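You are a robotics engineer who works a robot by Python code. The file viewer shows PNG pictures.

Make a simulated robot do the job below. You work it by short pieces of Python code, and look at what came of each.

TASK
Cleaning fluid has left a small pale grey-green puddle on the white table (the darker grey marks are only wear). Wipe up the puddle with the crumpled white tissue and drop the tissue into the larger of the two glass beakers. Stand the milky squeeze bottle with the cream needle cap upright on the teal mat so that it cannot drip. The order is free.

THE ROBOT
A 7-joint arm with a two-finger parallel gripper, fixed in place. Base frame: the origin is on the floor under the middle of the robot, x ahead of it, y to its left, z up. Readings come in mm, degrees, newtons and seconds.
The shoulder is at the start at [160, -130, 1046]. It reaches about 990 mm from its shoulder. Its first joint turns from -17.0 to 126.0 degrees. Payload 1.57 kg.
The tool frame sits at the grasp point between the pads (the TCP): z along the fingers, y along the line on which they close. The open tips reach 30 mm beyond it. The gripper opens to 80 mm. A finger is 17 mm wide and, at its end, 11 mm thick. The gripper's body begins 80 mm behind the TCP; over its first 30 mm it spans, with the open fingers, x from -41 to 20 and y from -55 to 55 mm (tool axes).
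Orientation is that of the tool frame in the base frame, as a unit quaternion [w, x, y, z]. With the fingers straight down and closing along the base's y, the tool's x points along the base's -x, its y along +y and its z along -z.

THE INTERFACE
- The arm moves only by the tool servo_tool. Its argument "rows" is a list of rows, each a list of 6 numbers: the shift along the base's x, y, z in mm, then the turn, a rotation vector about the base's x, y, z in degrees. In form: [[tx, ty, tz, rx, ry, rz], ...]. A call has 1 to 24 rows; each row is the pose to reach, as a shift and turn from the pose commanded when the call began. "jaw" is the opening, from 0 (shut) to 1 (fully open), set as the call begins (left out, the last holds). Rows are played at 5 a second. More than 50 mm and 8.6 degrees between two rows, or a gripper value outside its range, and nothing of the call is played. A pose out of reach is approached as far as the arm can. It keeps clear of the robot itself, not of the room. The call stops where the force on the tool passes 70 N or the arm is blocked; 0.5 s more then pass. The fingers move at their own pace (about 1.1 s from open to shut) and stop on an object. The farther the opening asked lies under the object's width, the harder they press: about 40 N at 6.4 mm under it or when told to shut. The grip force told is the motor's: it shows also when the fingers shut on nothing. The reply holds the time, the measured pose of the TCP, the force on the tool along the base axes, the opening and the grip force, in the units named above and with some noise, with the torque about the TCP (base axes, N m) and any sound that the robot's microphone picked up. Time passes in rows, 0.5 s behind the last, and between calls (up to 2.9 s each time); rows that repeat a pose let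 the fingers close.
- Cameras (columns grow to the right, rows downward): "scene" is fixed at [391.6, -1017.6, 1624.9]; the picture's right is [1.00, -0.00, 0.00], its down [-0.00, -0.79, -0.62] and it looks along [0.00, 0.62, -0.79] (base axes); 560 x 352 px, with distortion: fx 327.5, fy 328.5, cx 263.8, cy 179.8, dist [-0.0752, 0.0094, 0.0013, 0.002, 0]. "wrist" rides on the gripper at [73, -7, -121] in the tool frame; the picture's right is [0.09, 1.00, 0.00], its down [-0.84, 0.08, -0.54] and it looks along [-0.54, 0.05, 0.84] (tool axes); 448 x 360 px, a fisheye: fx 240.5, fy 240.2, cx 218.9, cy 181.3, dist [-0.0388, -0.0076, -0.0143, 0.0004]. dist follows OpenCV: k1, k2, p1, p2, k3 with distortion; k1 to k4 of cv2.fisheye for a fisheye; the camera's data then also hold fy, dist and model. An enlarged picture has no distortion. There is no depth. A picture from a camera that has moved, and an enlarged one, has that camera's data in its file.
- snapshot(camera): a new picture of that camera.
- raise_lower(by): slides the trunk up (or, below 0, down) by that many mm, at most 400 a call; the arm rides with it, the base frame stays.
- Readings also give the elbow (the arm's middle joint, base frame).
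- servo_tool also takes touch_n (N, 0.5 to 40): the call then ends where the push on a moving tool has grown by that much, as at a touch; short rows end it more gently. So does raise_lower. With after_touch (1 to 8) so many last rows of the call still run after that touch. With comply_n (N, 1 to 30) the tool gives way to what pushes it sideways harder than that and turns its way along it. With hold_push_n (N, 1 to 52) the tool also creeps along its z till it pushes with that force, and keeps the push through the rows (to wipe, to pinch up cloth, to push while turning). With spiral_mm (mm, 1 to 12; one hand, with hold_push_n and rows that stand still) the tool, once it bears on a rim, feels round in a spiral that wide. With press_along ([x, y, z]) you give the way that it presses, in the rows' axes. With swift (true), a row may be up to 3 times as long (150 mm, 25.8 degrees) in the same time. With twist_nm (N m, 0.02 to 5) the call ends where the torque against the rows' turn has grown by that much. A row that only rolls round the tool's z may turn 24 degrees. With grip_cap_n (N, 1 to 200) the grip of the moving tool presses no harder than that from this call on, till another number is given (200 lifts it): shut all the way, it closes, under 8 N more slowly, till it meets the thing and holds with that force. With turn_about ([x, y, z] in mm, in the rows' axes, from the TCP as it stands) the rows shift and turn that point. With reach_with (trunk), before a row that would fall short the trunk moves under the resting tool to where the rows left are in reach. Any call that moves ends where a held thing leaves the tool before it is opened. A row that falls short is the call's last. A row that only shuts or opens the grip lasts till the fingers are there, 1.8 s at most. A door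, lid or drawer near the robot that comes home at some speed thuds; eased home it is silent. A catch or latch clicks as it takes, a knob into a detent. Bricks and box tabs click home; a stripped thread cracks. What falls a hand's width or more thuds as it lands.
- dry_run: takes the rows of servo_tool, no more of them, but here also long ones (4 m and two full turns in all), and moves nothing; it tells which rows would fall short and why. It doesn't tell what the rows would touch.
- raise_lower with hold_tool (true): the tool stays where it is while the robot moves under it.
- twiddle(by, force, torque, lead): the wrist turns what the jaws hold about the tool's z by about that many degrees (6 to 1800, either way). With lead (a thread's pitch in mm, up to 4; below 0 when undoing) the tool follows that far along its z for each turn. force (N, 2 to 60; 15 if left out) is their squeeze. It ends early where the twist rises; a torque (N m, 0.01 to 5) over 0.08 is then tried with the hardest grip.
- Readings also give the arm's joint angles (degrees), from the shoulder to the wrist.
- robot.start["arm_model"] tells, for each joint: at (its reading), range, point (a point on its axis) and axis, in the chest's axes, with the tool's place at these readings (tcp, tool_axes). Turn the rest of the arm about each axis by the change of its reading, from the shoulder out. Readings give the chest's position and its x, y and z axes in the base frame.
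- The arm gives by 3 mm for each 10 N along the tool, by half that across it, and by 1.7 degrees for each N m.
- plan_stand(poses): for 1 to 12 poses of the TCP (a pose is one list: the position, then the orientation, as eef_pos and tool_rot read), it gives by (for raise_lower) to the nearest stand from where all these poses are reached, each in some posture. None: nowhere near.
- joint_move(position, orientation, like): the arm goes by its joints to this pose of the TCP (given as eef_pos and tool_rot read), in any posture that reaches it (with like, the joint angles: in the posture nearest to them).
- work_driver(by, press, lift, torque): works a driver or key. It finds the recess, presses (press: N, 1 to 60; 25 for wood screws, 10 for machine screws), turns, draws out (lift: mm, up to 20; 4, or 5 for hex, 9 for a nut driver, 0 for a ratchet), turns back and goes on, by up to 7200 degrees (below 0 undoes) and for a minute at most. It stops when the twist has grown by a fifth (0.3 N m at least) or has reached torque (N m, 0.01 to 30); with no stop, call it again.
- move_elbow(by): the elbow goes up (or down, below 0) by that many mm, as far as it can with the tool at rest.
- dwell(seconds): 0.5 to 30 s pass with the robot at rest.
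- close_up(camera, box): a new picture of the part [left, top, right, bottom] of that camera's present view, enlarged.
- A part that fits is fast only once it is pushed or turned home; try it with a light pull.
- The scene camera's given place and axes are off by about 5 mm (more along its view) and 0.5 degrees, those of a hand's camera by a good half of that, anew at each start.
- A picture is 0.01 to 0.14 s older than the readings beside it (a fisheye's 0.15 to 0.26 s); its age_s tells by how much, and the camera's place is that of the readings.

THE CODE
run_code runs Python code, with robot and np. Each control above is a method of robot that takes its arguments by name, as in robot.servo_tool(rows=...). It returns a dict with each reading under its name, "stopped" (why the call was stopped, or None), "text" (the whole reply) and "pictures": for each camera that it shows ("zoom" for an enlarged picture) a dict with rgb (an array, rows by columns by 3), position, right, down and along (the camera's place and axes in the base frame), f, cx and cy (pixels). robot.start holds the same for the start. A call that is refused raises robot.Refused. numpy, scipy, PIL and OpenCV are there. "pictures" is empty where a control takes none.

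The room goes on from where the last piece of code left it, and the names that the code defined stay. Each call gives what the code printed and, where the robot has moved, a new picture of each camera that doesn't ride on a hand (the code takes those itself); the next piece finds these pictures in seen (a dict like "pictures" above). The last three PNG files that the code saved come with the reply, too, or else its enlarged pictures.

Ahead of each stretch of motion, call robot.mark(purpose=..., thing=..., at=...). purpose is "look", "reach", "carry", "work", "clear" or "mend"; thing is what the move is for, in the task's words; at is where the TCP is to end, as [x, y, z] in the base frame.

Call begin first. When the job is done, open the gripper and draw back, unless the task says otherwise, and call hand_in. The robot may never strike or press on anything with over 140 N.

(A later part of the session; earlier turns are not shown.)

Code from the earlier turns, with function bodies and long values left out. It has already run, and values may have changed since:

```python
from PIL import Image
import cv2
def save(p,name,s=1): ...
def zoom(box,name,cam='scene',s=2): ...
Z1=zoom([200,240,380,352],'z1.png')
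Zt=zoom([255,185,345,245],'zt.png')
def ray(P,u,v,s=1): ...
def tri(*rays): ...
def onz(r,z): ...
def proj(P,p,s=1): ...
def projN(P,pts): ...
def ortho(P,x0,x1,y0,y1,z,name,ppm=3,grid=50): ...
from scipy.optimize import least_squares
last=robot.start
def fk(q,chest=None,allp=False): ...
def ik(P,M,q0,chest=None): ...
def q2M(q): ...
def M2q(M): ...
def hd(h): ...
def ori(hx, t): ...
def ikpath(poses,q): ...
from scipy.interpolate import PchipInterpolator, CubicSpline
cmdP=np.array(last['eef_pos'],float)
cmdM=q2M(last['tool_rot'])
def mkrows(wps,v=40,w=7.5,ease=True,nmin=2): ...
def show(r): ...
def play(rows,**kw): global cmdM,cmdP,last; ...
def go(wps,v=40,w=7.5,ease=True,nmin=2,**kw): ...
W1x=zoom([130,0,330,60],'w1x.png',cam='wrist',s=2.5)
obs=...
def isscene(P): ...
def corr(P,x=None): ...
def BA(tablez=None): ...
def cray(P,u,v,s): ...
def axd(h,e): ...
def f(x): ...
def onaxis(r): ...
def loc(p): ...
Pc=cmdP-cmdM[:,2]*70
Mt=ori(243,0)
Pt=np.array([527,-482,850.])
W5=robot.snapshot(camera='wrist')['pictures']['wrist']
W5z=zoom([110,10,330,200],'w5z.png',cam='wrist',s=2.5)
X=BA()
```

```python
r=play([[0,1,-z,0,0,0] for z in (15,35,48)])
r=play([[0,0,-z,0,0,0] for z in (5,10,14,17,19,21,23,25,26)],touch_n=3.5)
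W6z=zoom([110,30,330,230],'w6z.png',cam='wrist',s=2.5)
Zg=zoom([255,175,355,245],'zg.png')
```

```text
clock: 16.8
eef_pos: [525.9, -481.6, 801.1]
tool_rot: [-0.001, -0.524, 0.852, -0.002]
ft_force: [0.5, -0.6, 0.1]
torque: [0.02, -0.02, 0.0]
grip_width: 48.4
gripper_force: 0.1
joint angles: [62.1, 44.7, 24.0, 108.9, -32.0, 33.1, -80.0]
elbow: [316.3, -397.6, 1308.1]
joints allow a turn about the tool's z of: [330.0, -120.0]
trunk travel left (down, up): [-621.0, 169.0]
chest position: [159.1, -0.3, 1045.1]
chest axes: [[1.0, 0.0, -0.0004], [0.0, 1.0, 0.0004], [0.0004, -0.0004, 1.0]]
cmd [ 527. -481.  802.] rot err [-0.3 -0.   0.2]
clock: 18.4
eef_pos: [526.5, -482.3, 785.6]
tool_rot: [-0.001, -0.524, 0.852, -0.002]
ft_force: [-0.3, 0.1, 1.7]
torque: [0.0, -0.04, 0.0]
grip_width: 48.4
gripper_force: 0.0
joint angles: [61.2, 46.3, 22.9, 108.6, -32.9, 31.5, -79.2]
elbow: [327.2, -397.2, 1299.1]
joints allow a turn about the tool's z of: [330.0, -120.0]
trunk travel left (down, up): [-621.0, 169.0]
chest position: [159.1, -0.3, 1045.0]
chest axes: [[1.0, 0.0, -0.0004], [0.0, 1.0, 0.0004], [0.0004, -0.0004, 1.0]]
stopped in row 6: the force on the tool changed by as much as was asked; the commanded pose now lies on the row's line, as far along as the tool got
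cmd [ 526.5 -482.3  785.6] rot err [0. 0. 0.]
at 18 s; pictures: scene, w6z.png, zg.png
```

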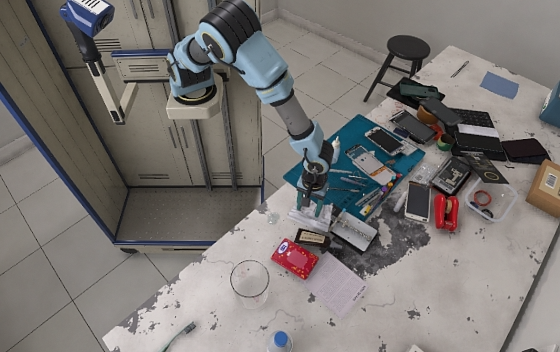

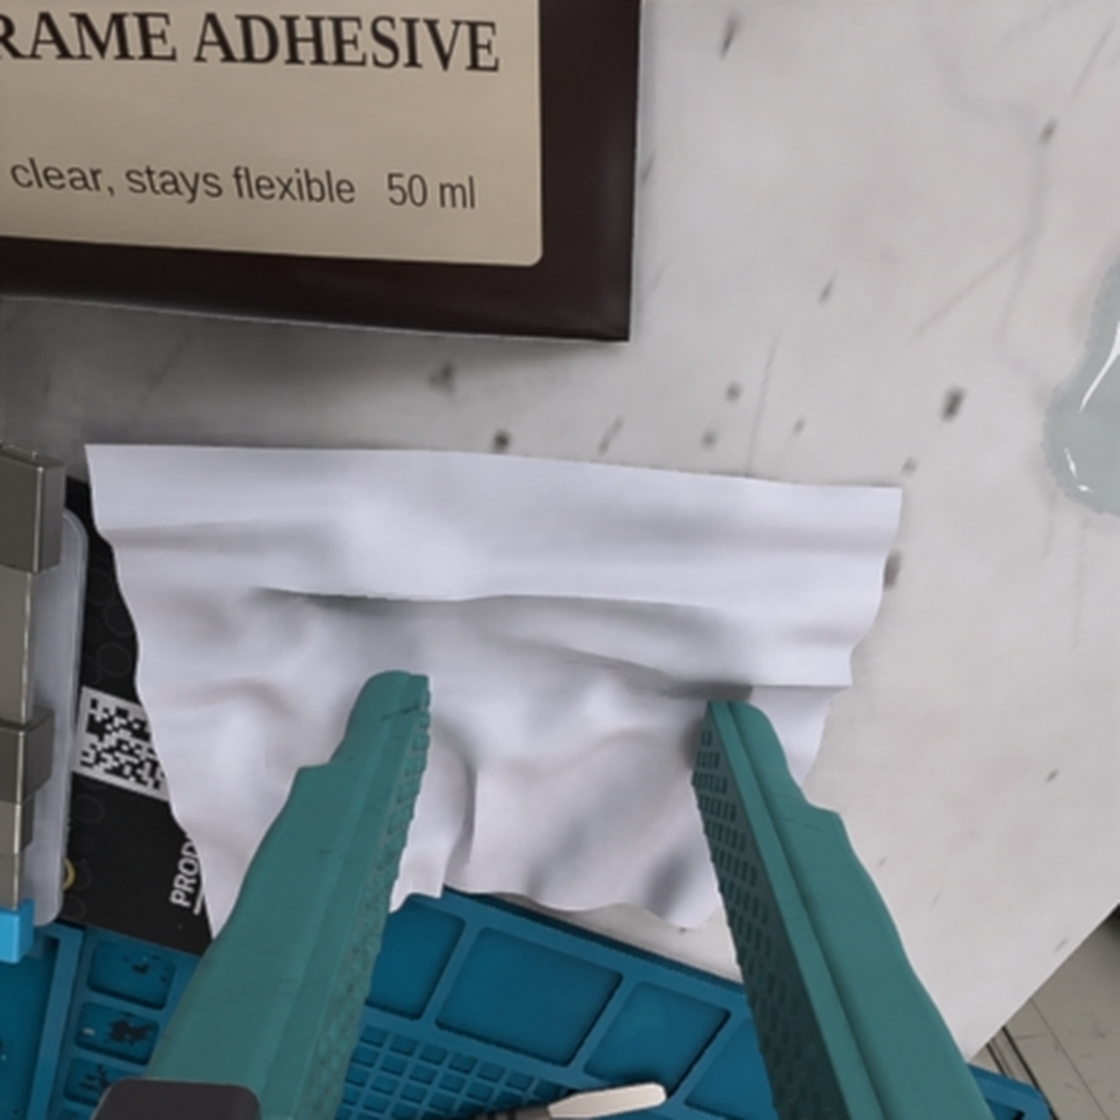

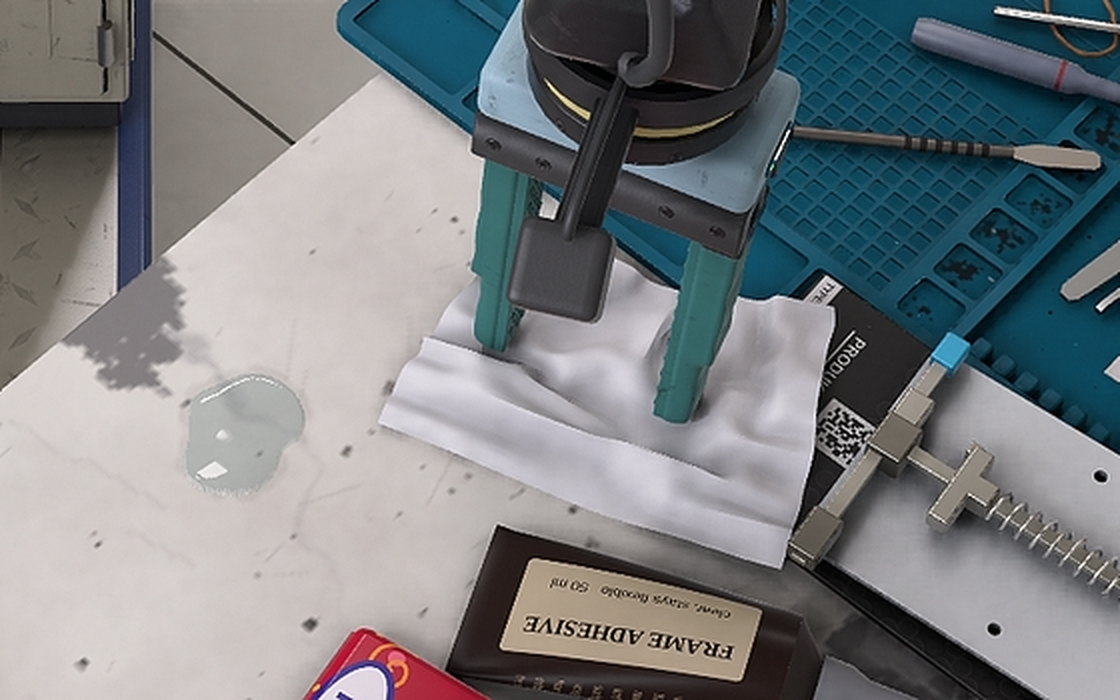

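```python
def sync():
    global cmdP
    cmdP=cmdP.copy(); cmdP[2]=last['eef_pos'][2]
r=play([[0]*6]*2,hold_push_n=4)
r=play([[0]*6]*5,hold_push_n=4,jaw=0,grip_cap_n=30); sync()
W7z=zoom([110,30,330,230],'w7z.png',cam='wrist',s=2.5)
Zg=zoom([255,175,355,245],'zg.png')
```

```text
clock: 19.1
eef_pos: [526.2, -480.9, 785.2]
tool_rot: [-0.001, -0.523, 0.852, -0.004]
ft_force: [-0.2, -1.2, 3.5]
mean force: [0.24, -0.58, 2.18]
torque: [-0.07, -0.11, 0.02]
grip_width: 48.4
gripper_force: 0.1
joint angles: [61.1, 46.2, 22.7, 108.9, -33.0, 31.1, -79.0]
elbow: [325.5, -399.0, 1302.7]
joints allow a turn about the tool's z of: [330.0, -120.0]
trunk travel left (down, up): [-621.0, 169.0]
chest position: [159.1, -0.2, 1045.1]
chest axes: [[1.0, 0.0, -0.0003], [0.0, 1.0, 0.0003], [0.0003, -0.0003, 1.0]]
cmd [ 526.5 -482.3  785.6] rot err [-0.2 -0.1 -0.1]
clock: 22.0
eef_pos: [526.4, -483.3, 781.9]
tool_rot: [0.002, -0.523, 0.852, 0.0]
ft_force: [1.3, 0.0, 4.2]
mean force: [0.51, 0.78, 4.07]
torque: [0.0, 0.05, -0.04]
grip_width: 1.6
gripper_force: 39.8
joint angles: [61.4, 46.9, 22.9, 108.5, -32.9, 31.1, -79.4]
elbow: [328.6, -403.6, 1293.8]
joints allow a turn about the tool's z of: [330.0, -120.0]
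trunk travel left (down, up): [-621.0, 169.0]
chest position: [159.1, -0.2, 1045.1]
chest axes: [[1.0, 0.0, -0.0004], [0.0, 1.0, 0.0003], [0.0004, -0.0003, 1.0]]
cmd [ 526.5 -482.3  785.6] rot err [ 0.4 -0.2 -0.1]
at 22 s; pictures: scene, w7z.png, zg.png
```

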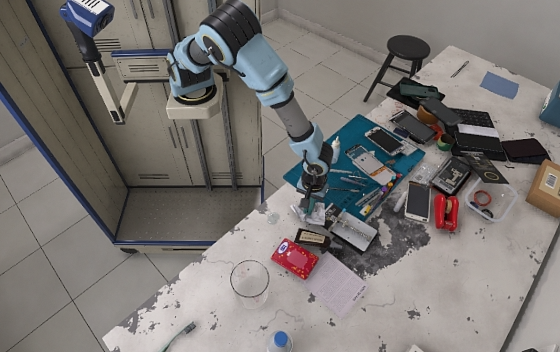

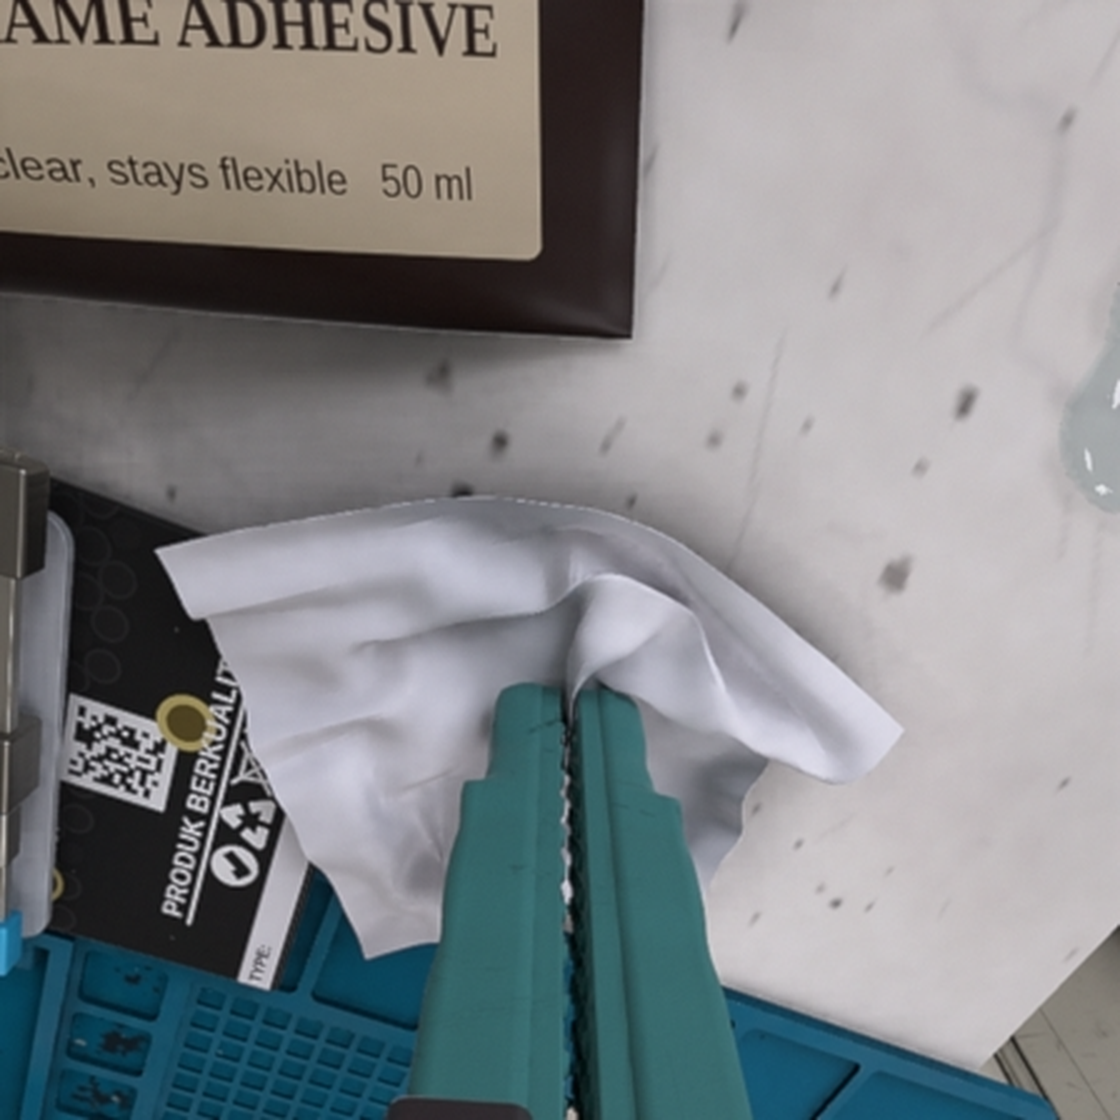

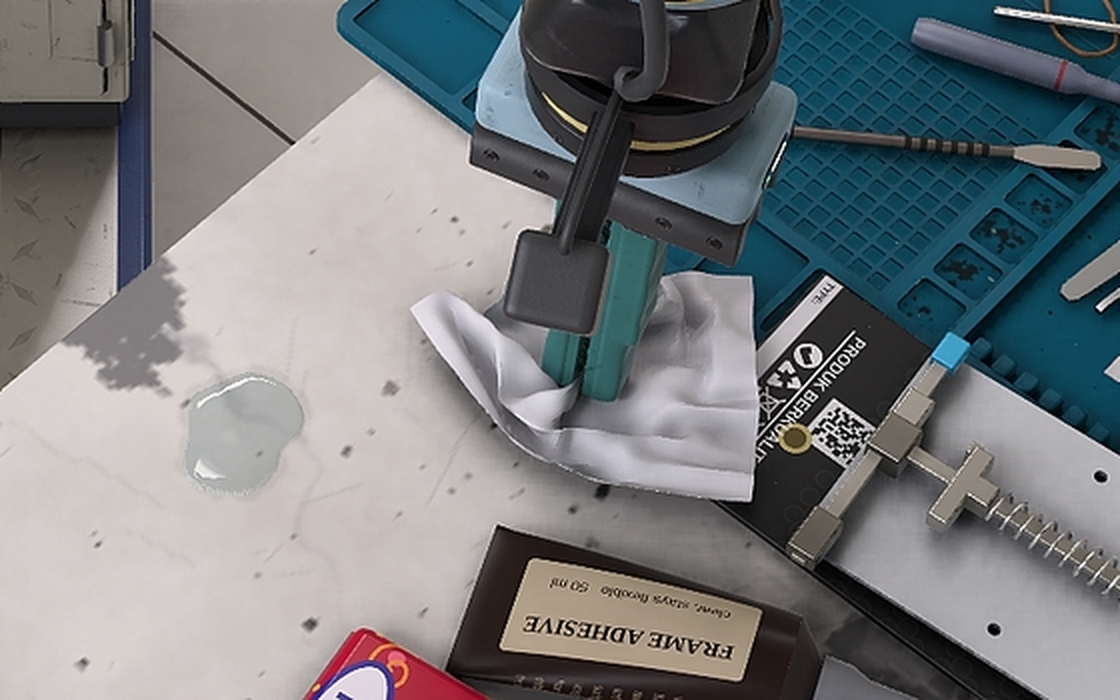

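```python
Pw=np.array([434,-480,800.])
robot.mark(purpose='carry',thing='crumpled white tissue',at=[434,-480,783])
r=go([(cmdP+[-4,0,24],Mt),(np.array([480,-480,822.]),Mt),(Pw+[4,0,10],Mt),(Pw,Mt)],v=25)
W8z=zoom([110,30,330,230],'w8z.png',cam='wrist',s=2.5)
Zg=zoom([235,170,345,245],'zg.png')
Zk=zoom([290,110,390,185],'zk.png')
```

```text
7 rows
clock: 24.0
eef_pos: [432.6, -479.5, 795.9]
tool_rot: [0.001, -0.523, 0.852, -0.001]
ft_force: [0.6, 0.8, 0.3]
torque: [0.04, -0.03, -0.04]
grip_width: 1.6
gripper_force: 40.4
joint angles: [70.2, 40.0, 22.1, 121.1, -34.5, 25.0, -84.1]
elbow: [272.7, -394.1, 1331.3]
joints allow a turn about the tool's z of: [350.0, -120.0]
trunk travel left (down, up): [-621.0, 169.0]
chest position: [159.1, -0.3, 1045.1]
chest axes: [[1.0, -0.0001, -0.0004], [0.0001, 1.0, 0.0004], [0.0004, -0.0004, 1.0]]
cmd [ 434. -480.  800.] rot err [-0.  -0.2  0.1]
at 24 s; pictures: scene, w8z.png, zg.png, zk.png
```

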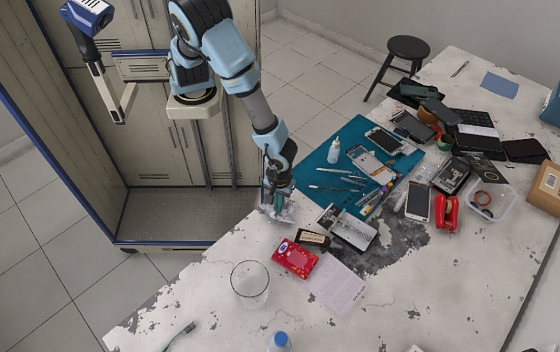

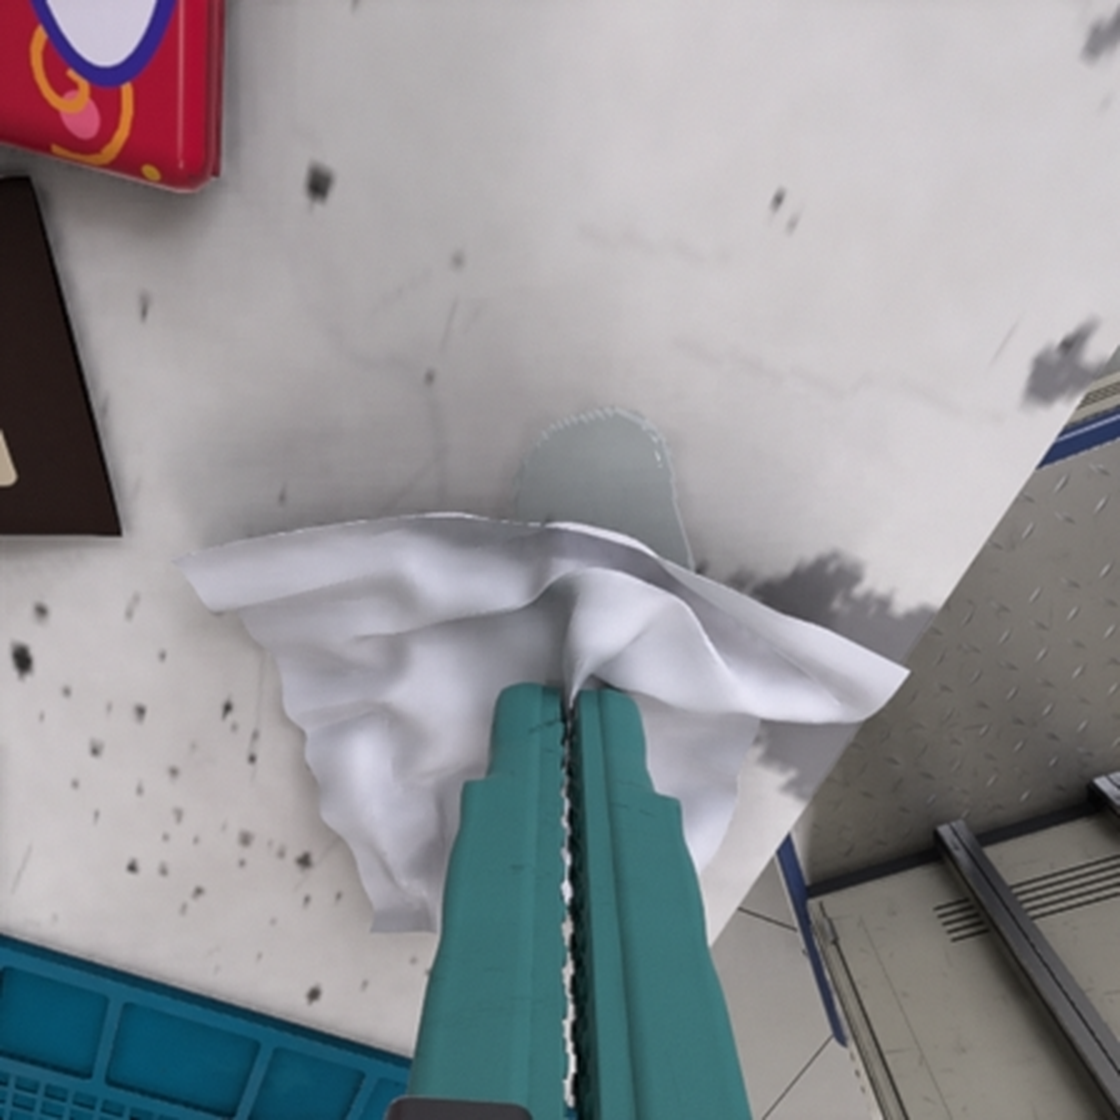

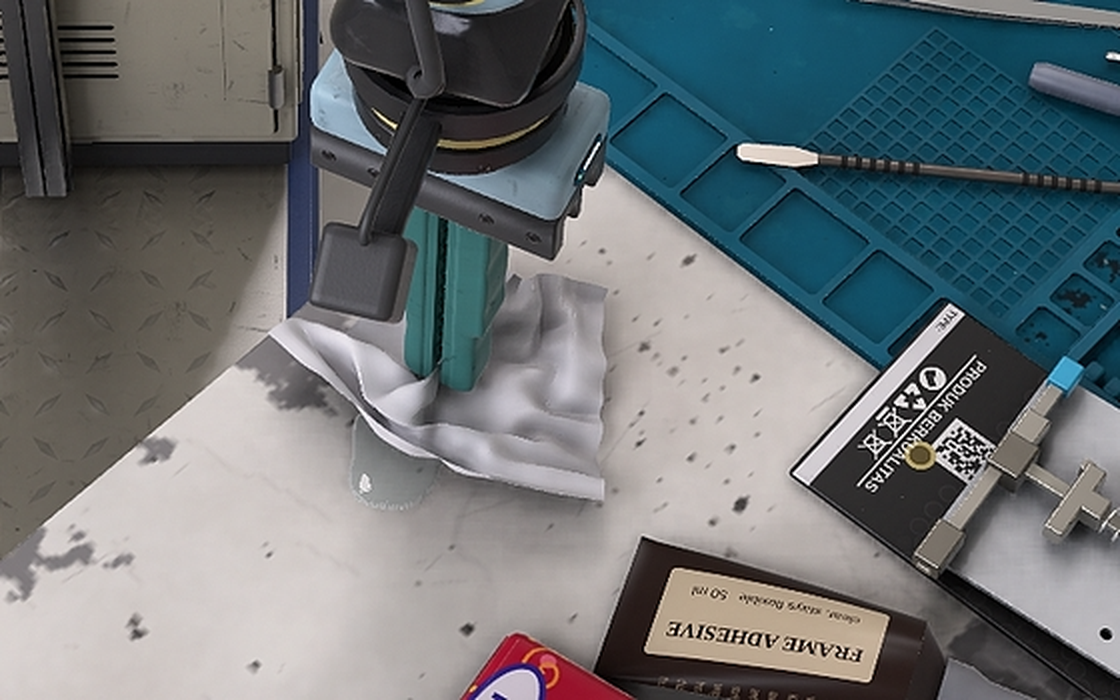

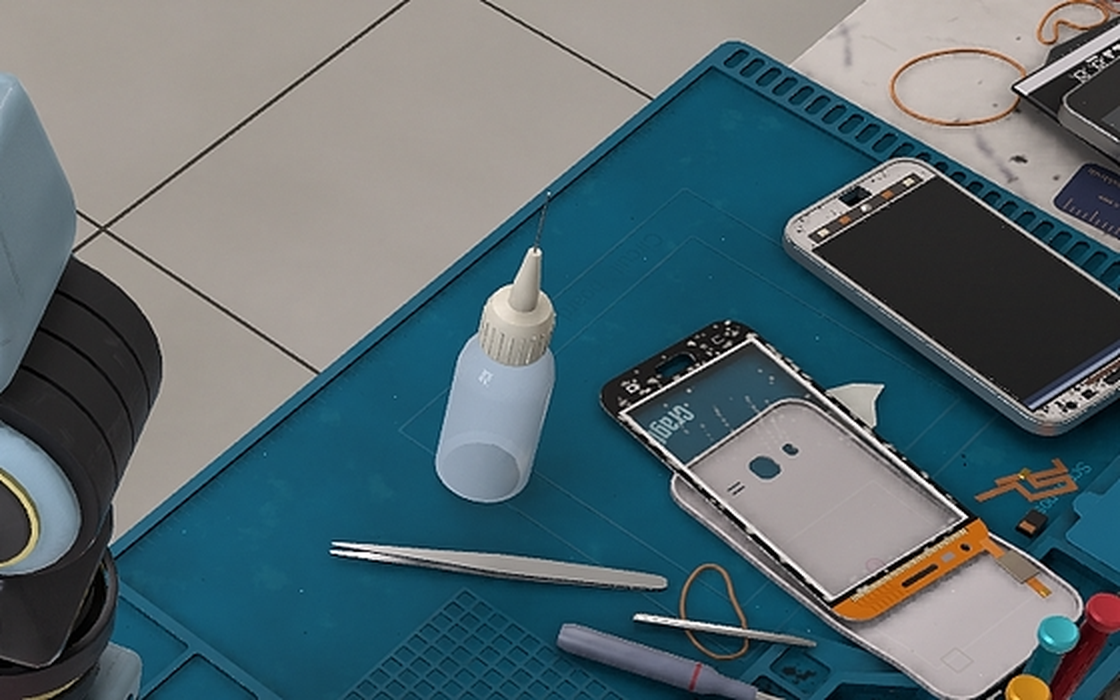

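```python
cmdP=np.array([433.2,-479.7,796.3])
pc=np.array([419.5,-502.5,0]); u=hd(243); w=hd(333)
robot.mark(purpose='work',thing='puddle',at=[430,-483,782])
r=play([[0,0,-z,0,0,0] for z in (5,9,12,14,16,18)],touch_n=3)
def wipe_rows(pts,n):
    P=np.array([cmdP*[1,1,0]]+[pc+u*a_+w*b_ for a_,b_ in pts]); s=np.r_[0,np.cumsum(np.linalg.norm(np.diff(P,axis=0),axis=1))]
    D=PchipInterpolator(s,P-P[0])(np.linspace(0,s[-1],n+1)[1:]); print('len',s[-1])
    return np.c_[D,np.zeros((n,3))]
r=play(wipe_rows([(-14,9),(12,8),(21,0),(12,-10),(-12,-10),(-22,0)],24),hold_push_n=4); sync()
W9z=zoom([110,30,330,230],'w9z.png',cam='wrist',s=2.5)
Zg=zoom([235,170,345,245],'zg.png')
```

```text
clock: 26.0
eef_pos: [434.3, -480.4, 780.5]
tool_rot: [0.001, -0.523, 0.852, -0.001]
ft_force: [0.2, -0.5, 0.2]
torque: [0.0, 0.0, 0.03]
grip_width: 1.6
gripper_force: 40.0
joint angles: [68.9, 41.8, 20.6, 120.6, -35.6, 23.4, -83.1]
elbow: [278.8, -402.4, 1324.1]
joints allow a turn about the tool's z of: [350.0, -120.0]
trunk travel left (down, up): [-621.0, 169.0]
chest position: [159.1, -0.3, 1045.0]
chest axes: [[1.0, 0.0, -0.0004], [0.0, 1.0, 0.0004], [0.0004, -0.0004, 1.0]]
stopped in row 6: the force on the tool changed by as much as was asked; the commanded pose now lies on the row's line, as far along as the tool got
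cmd [ 434.3 -480.4  780.5] rot err [0. 0. 0.]
len 103.3749882607198
clock: 31.1
eef_pos: [428.0, -482.6, 780.8]
tool_rot: [0.001, -0.523, 0.852, 0.001]
ft_force: [-3.1, -0.3, 5.3]
torque: [0.03, 0.07, 0.04]
grip_width: 1.6
gripper_force: 40.4
joint angles: [69.5, 41.8, 20.4, 120.8, -35.7, 23.3, -83.7]
elbow: [275.7, -401.7, 1320.9]
joints allow a turn about the tool's z of: [350.0, -120.0]
trunk travel left (down, up): [-621.0, 169.0]
chest position: [159.0, -0.2, 1045.2]
chest axes: [[1.0, 0.0, -0.0003], [0.0, 1.0, 0.0003], [0.0003, -0.0003, 1.0]]
cmd [ 429.5 -482.9  780.5] rot err [0.2 0.1 0. ]
at 31 s; pictures: scene, w9z.png, zg.png
```

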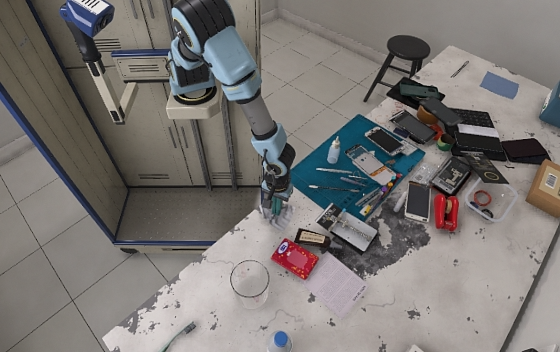

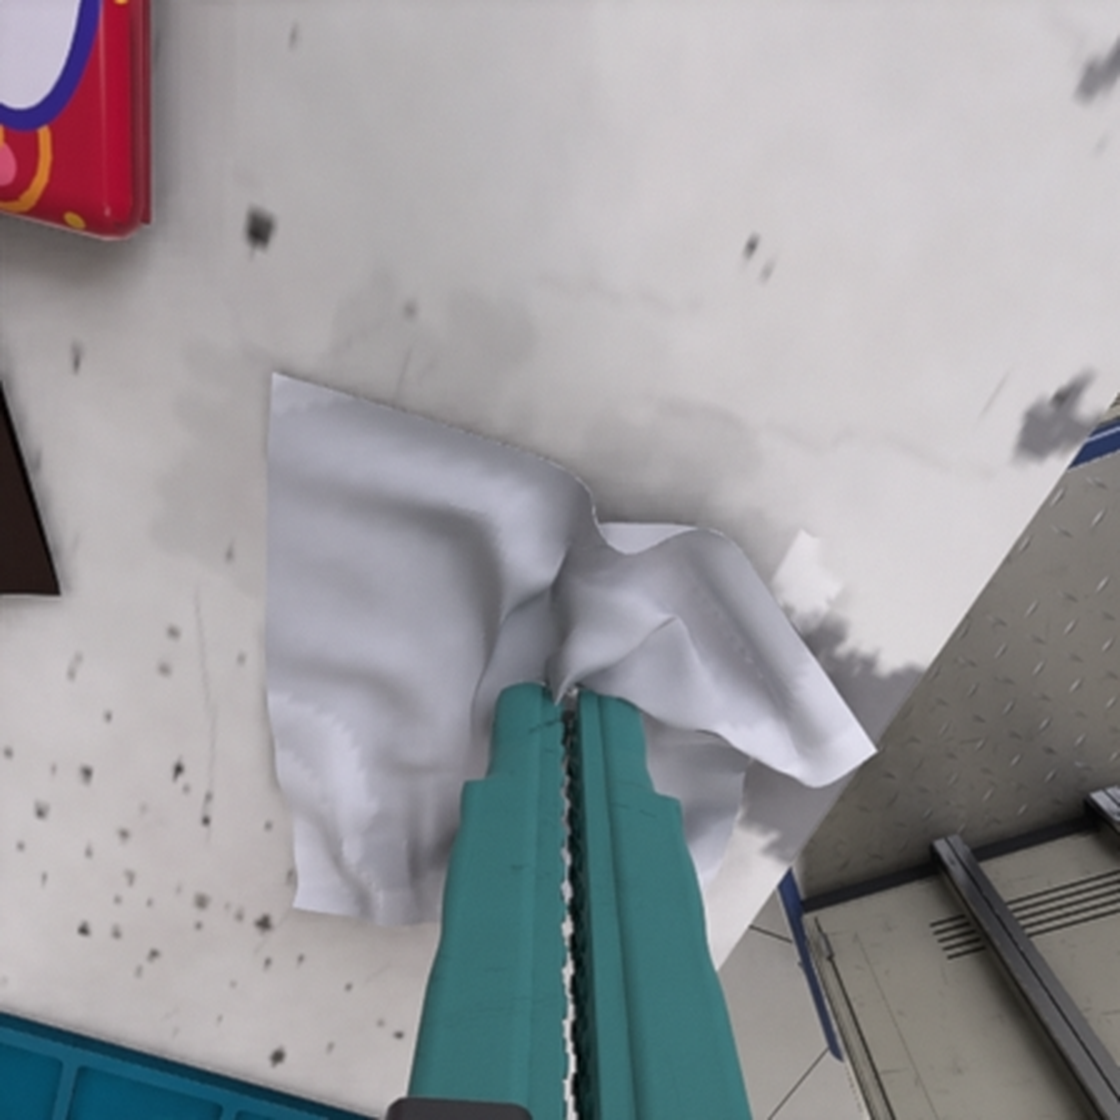

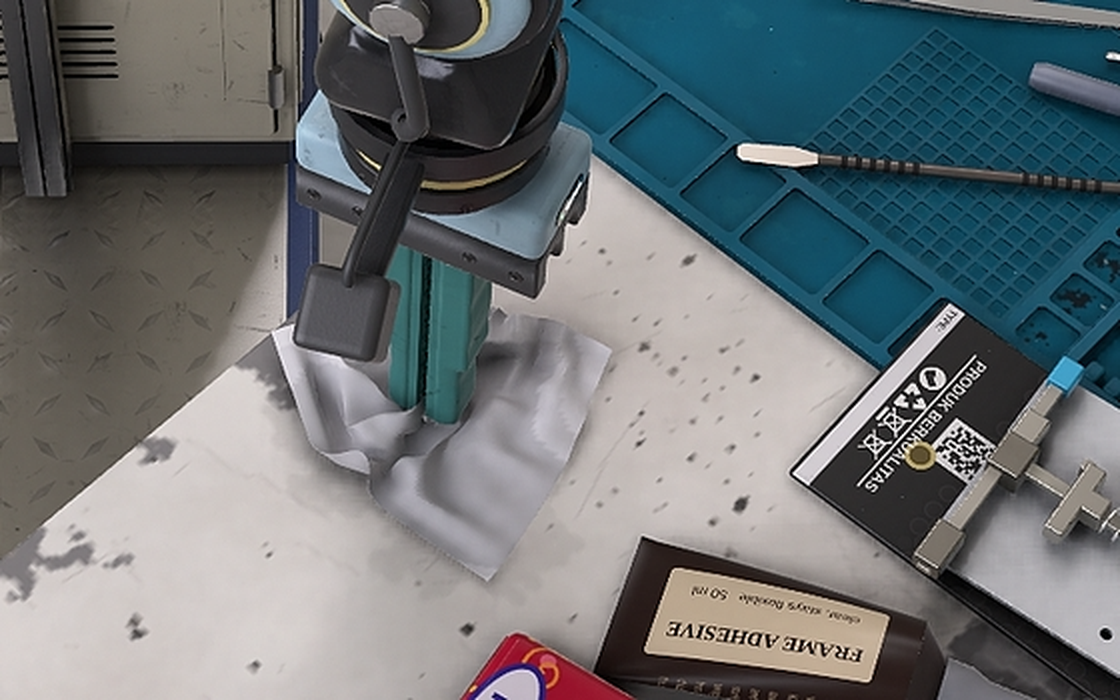

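```python
X=BA(tablez=749.7); CX=X[:12]
def circ(P):
    P=np.array(P)[:,:2]; s=least_squares(lambda x:np.linalg.norm(P-x[:2],axis=1)-x[2],np.r_[P.mean(0),40]); return s.x,np.abs(s.fun).max()
print('base wrist',circ([onz(cray(W1x,u_,v_,2.5),750) for u_,v_ in ((518,60),(540,110),(590,140),(645,149),(700,133),(732,85))]))
print('base scene',circ([onz(cray(Z1,u_,v_,2),750) for u_,v_ in ((325,421),(260,400),(390,392),(228,345),(420,335))]))
for z in (840,860,870,880,900):
    print(z,circ([onz(cray(Z1,u_,v_,2),z) for u_,v_ in ((195,238),(432,232),(315,121),(310,352))]))
Zq=zoom([215,245,290,320],'zq.png')
```

```text
cost 29.205266489108606 [0.62, 0.62, -5.19, -0.8, -0.36, 0.09, -0.0, 1.56, -1.16, 0.2, -0.11, -0.31, 749.05]
sd table 0.5692481905740568
base wrist (array([ 353.6, -733.5,   44.2]), np.float64(0.9281914389015853))
base scene (array([ 354.1, -732.4,   43.2]), np.float64(0.23195560798630055))
840 (array([ 353.3, -726.3,   48.3]), np.float64(0.1041256852511836))
860 (array([ 354.3, -733.8,   47. ]), np.float64(0.10148492246220542))
870 (array([ 354.8, -737.5,   46.4]), np.float64(0.10016454109030093))
880 (array([ 355.3, -741.2,   45.8]), np.float64(0.098844159665326))
900 (array([ 356.3, -748.7,   44.6]), np.float64(0.09620339684317969))
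at 31 s; pictures: zq.png
```

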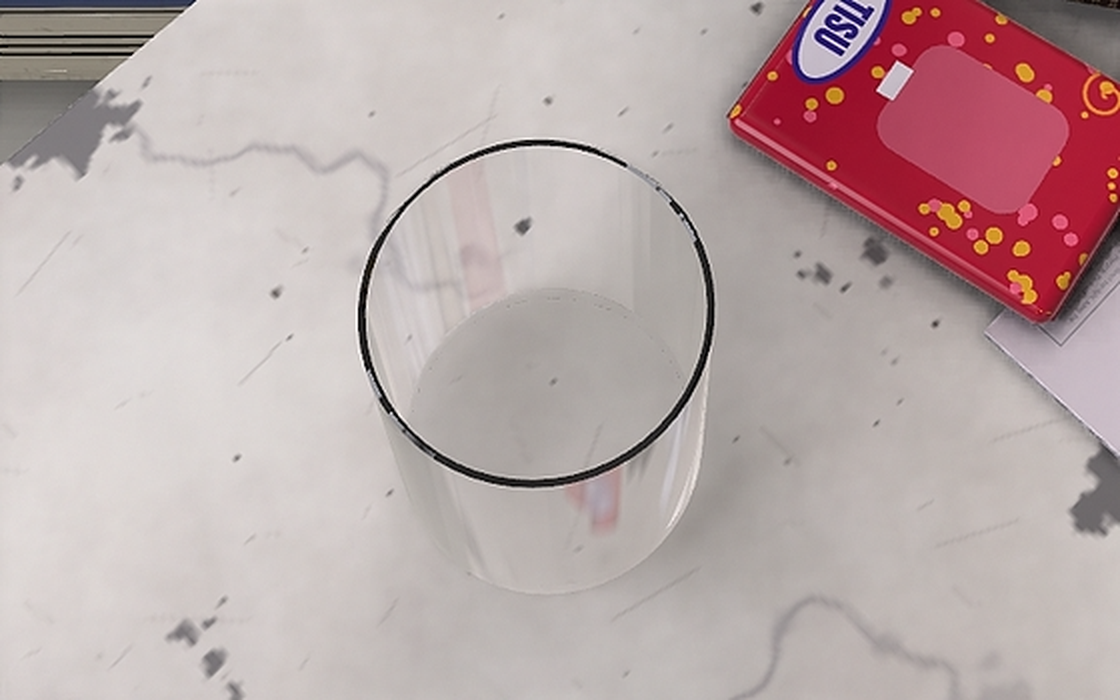

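```python
cmdP[2]=779.0
Mb=ori(150,0); Pb=np.array([354,-733,965.])
rows=mkrows([(cmdP+[0,-3,45],ori(238,0)),(np.array([408,-560,925.]),ori(200,0)),(Pb,Mb)],v=35,w=8)
d=robot.dry_run(rows=rows.tolist()); print(d['text'],len(rows))
if 'every row is in reach' in d['text']:
    robot.mark(purpose='carry',thing='crumpled white tissue',at=[354,-733,830])
    r=play(rows)
    W10=robot.snapshot(camera='wrist')['pictures']['wrist']; save(W10,'w10.png',2.5)
    uv=proj(corr(W10),[425,-505,750]); print(uv)
    W10z=zoom([int(uv[0]-50),max(0,int(uv[1]-50)),min(448,int(uv[0]+50)),int(uv[1]+50)],'w10z.png',cam='wrist',s=2.5)
    Zt2=zoom([255,185,345,245],'zt2.png')
```

```text
every row is in reach 14
clock: 34.4
eef_pos: [356.4, -733.6, 967.1]
tool_rot: [0.002, 0.262, 0.965, 0.001]
ft_force: [-0.6, 0.9, 0.4]
torque: [0.04, 0.0, 0.02]
grip_width: 1.6
gripper_force: 40.2
joint angles: [76.7, 42.1, 7.8, 74.9, -5.6, 63.4, -38.2]
elbow: [233.6, -419.5, 1319.2]
joints allow a turn about the tool's z of: [240.0, -160.0]
trunk travel left (down, up): [-621.0, 169.0]
chest position: [159.0, -0.5, 1045.1]
chest axes: [[1.0, 0.0, -0.0003], [0.0, 1.0, 0.0006], [0.0003, -0.0006, 1.0]]
cmd [ 354. -733.  965.] rot err [ 0.1 -0.3 -0.4]
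[366.1  88.3]
at 35 s; pictures: scene, w10.png, w10z.png, zt2.png
```

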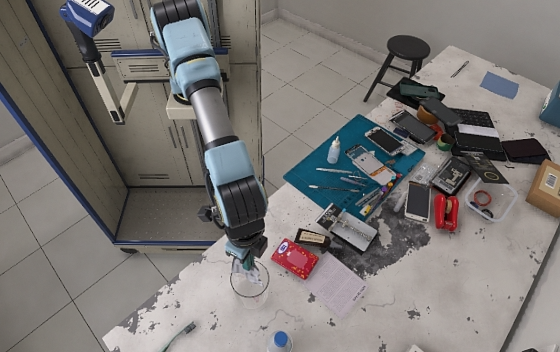

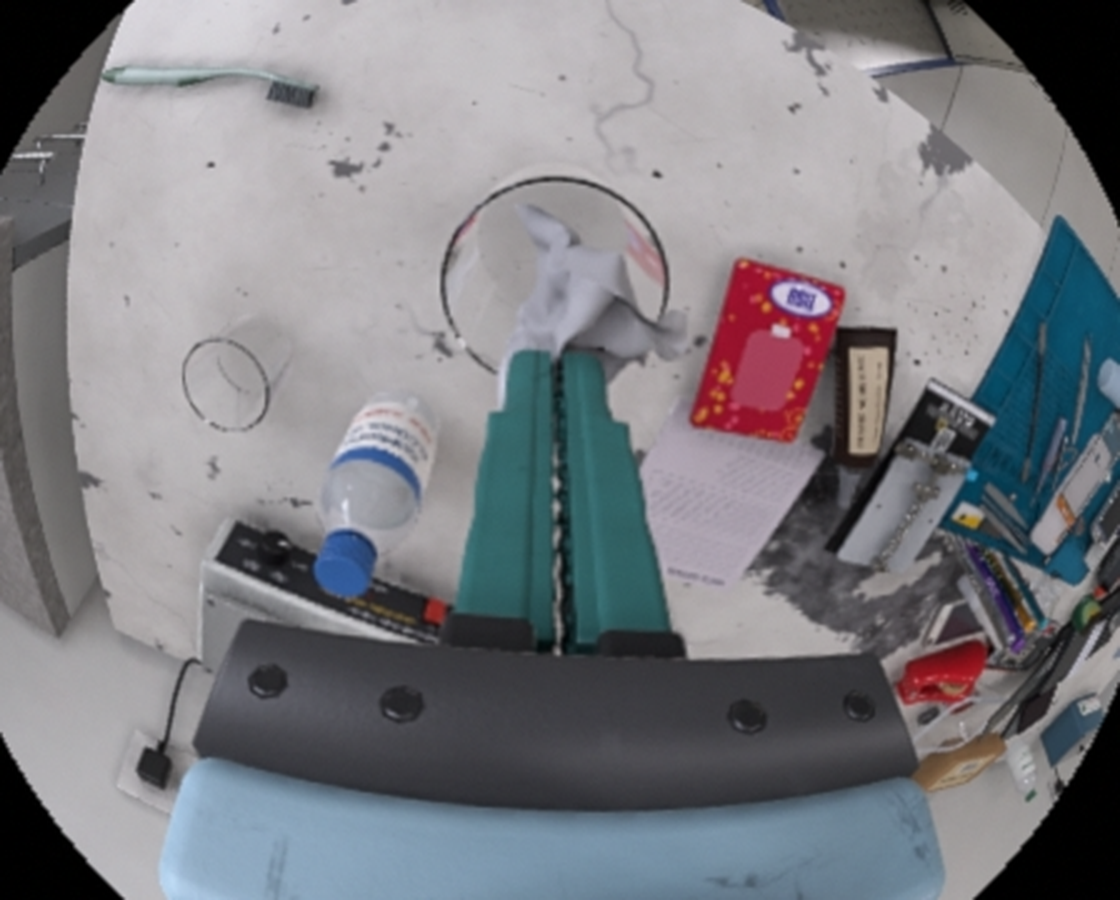

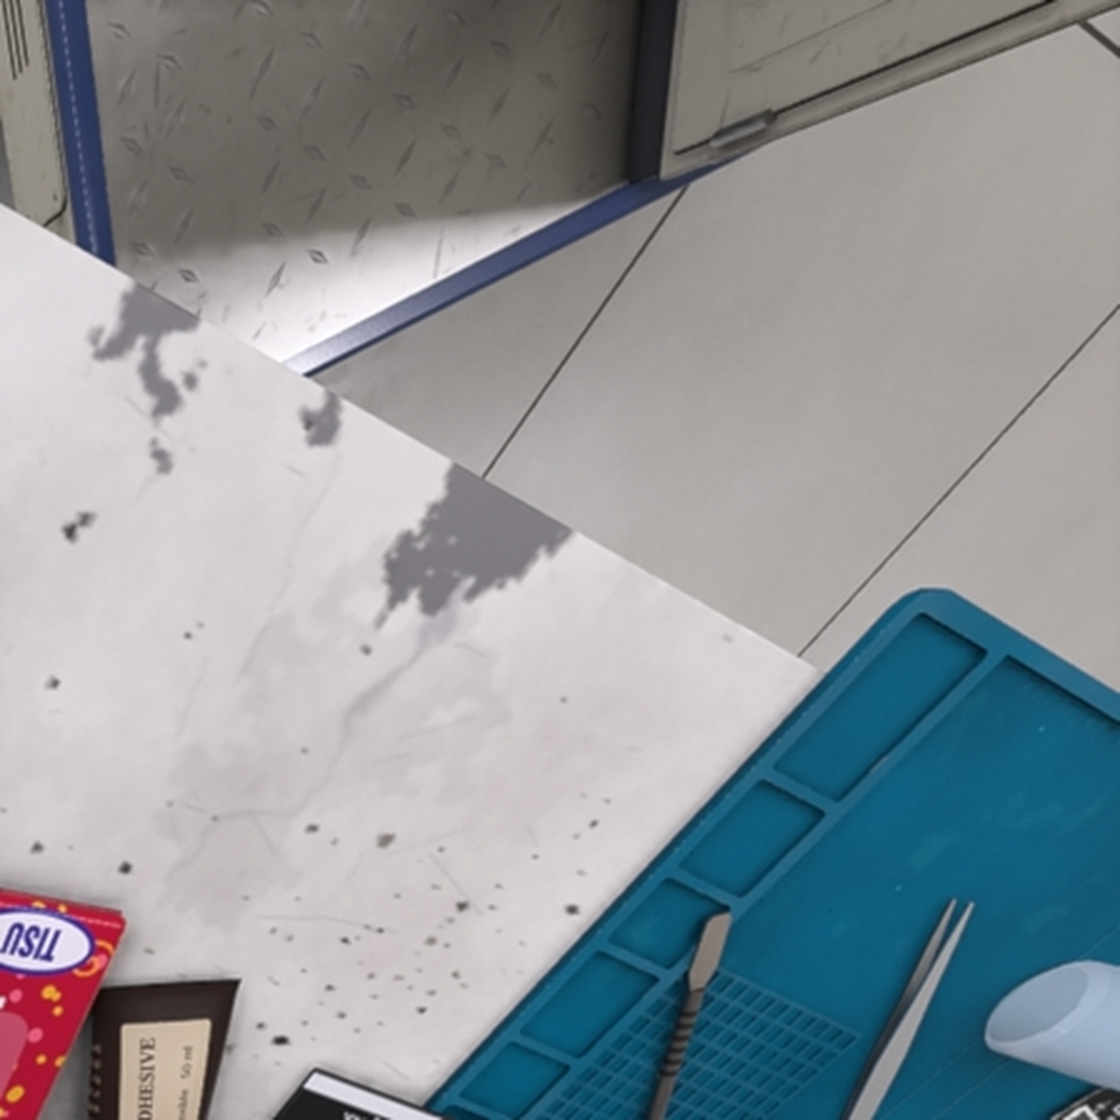

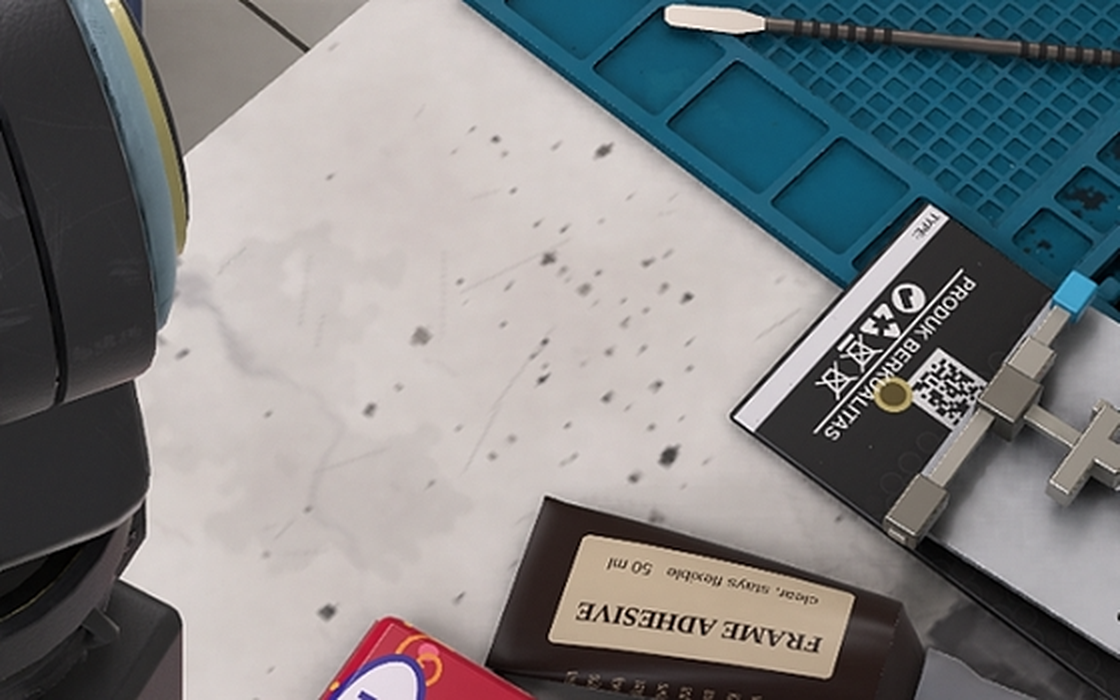

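```python
Ws=zoom([55,105,135,185],'ws.png',cam='wrist',s=2)
Wt=zoom([155,50,295,190],'wt.png',cam='wrist',s=2.5)
def ratio(A,B):
    a_=cv2.GaussianBlur(A['rgb'].astype(np.float32).mean(2),(0,0),1.5); b_=cv2.GaussianBlur(B['rgb'].astype(np.float32).mean(2),(0,0),1.5)
    q=a_/b_; q/=np.median(q[40:90,150:230]); return q
q=ratio(Zt2,Zt); print([round(float(np.mean(q[y-4:y+4,x-4:x+4])),3) for x,y in ((190,260),(140,260),(150,125),(100,215),(215,250),(100,290))])
Image.fromarray(np.clip((q-0.85)/0.25*255,0,255).astype(np.uint8)).resize((1120,700)).save('ratio.png')
for z in (800,820,840): print('small',z,circ([onz(cray(W10,u_,v_,2.5),z) for u_,v_ in ((182,375),(220,338),(270,392),(235,431))]))
print('small base',onz(cray(W10,258,347,2.5),750))
for z in (850,858,866): print('big',z,circ([onz(cray(W10,u_,v_,2.5),z) for u_,v_ in ((441,282),(555,176),(670,282),(480,363),(475,205),(636,207))]))
```

```text
[0.95, 0.948, 0.961, 1.006, 0.953, 0.997]
small 800 (array([ 333.8, -937.9,   31.8]), np.float64(0.39238606556392597))
small 820 (array([ 330.7, -921.7,   29.6]), np.float64(0.3652054137209184))
small 840 (array([ 327.7, -905.5,   27.4]), np.float64(0.33802476173261553))
small base [ 331.1 -934.8  750. ]
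big 850 (array([ 357. , -731.7,   47.5]), np.float64(0.38186382675007025))
big 858 (array([ 354.8, -730.8,   45.9]), np.float64(0.36906702461380547))
big 866 (array([ 352.5, -729.8,   44.3]), np.float64(0.35627022200682745))
at 35 s; pictures: ws.png, wt.png, ratio.png
```

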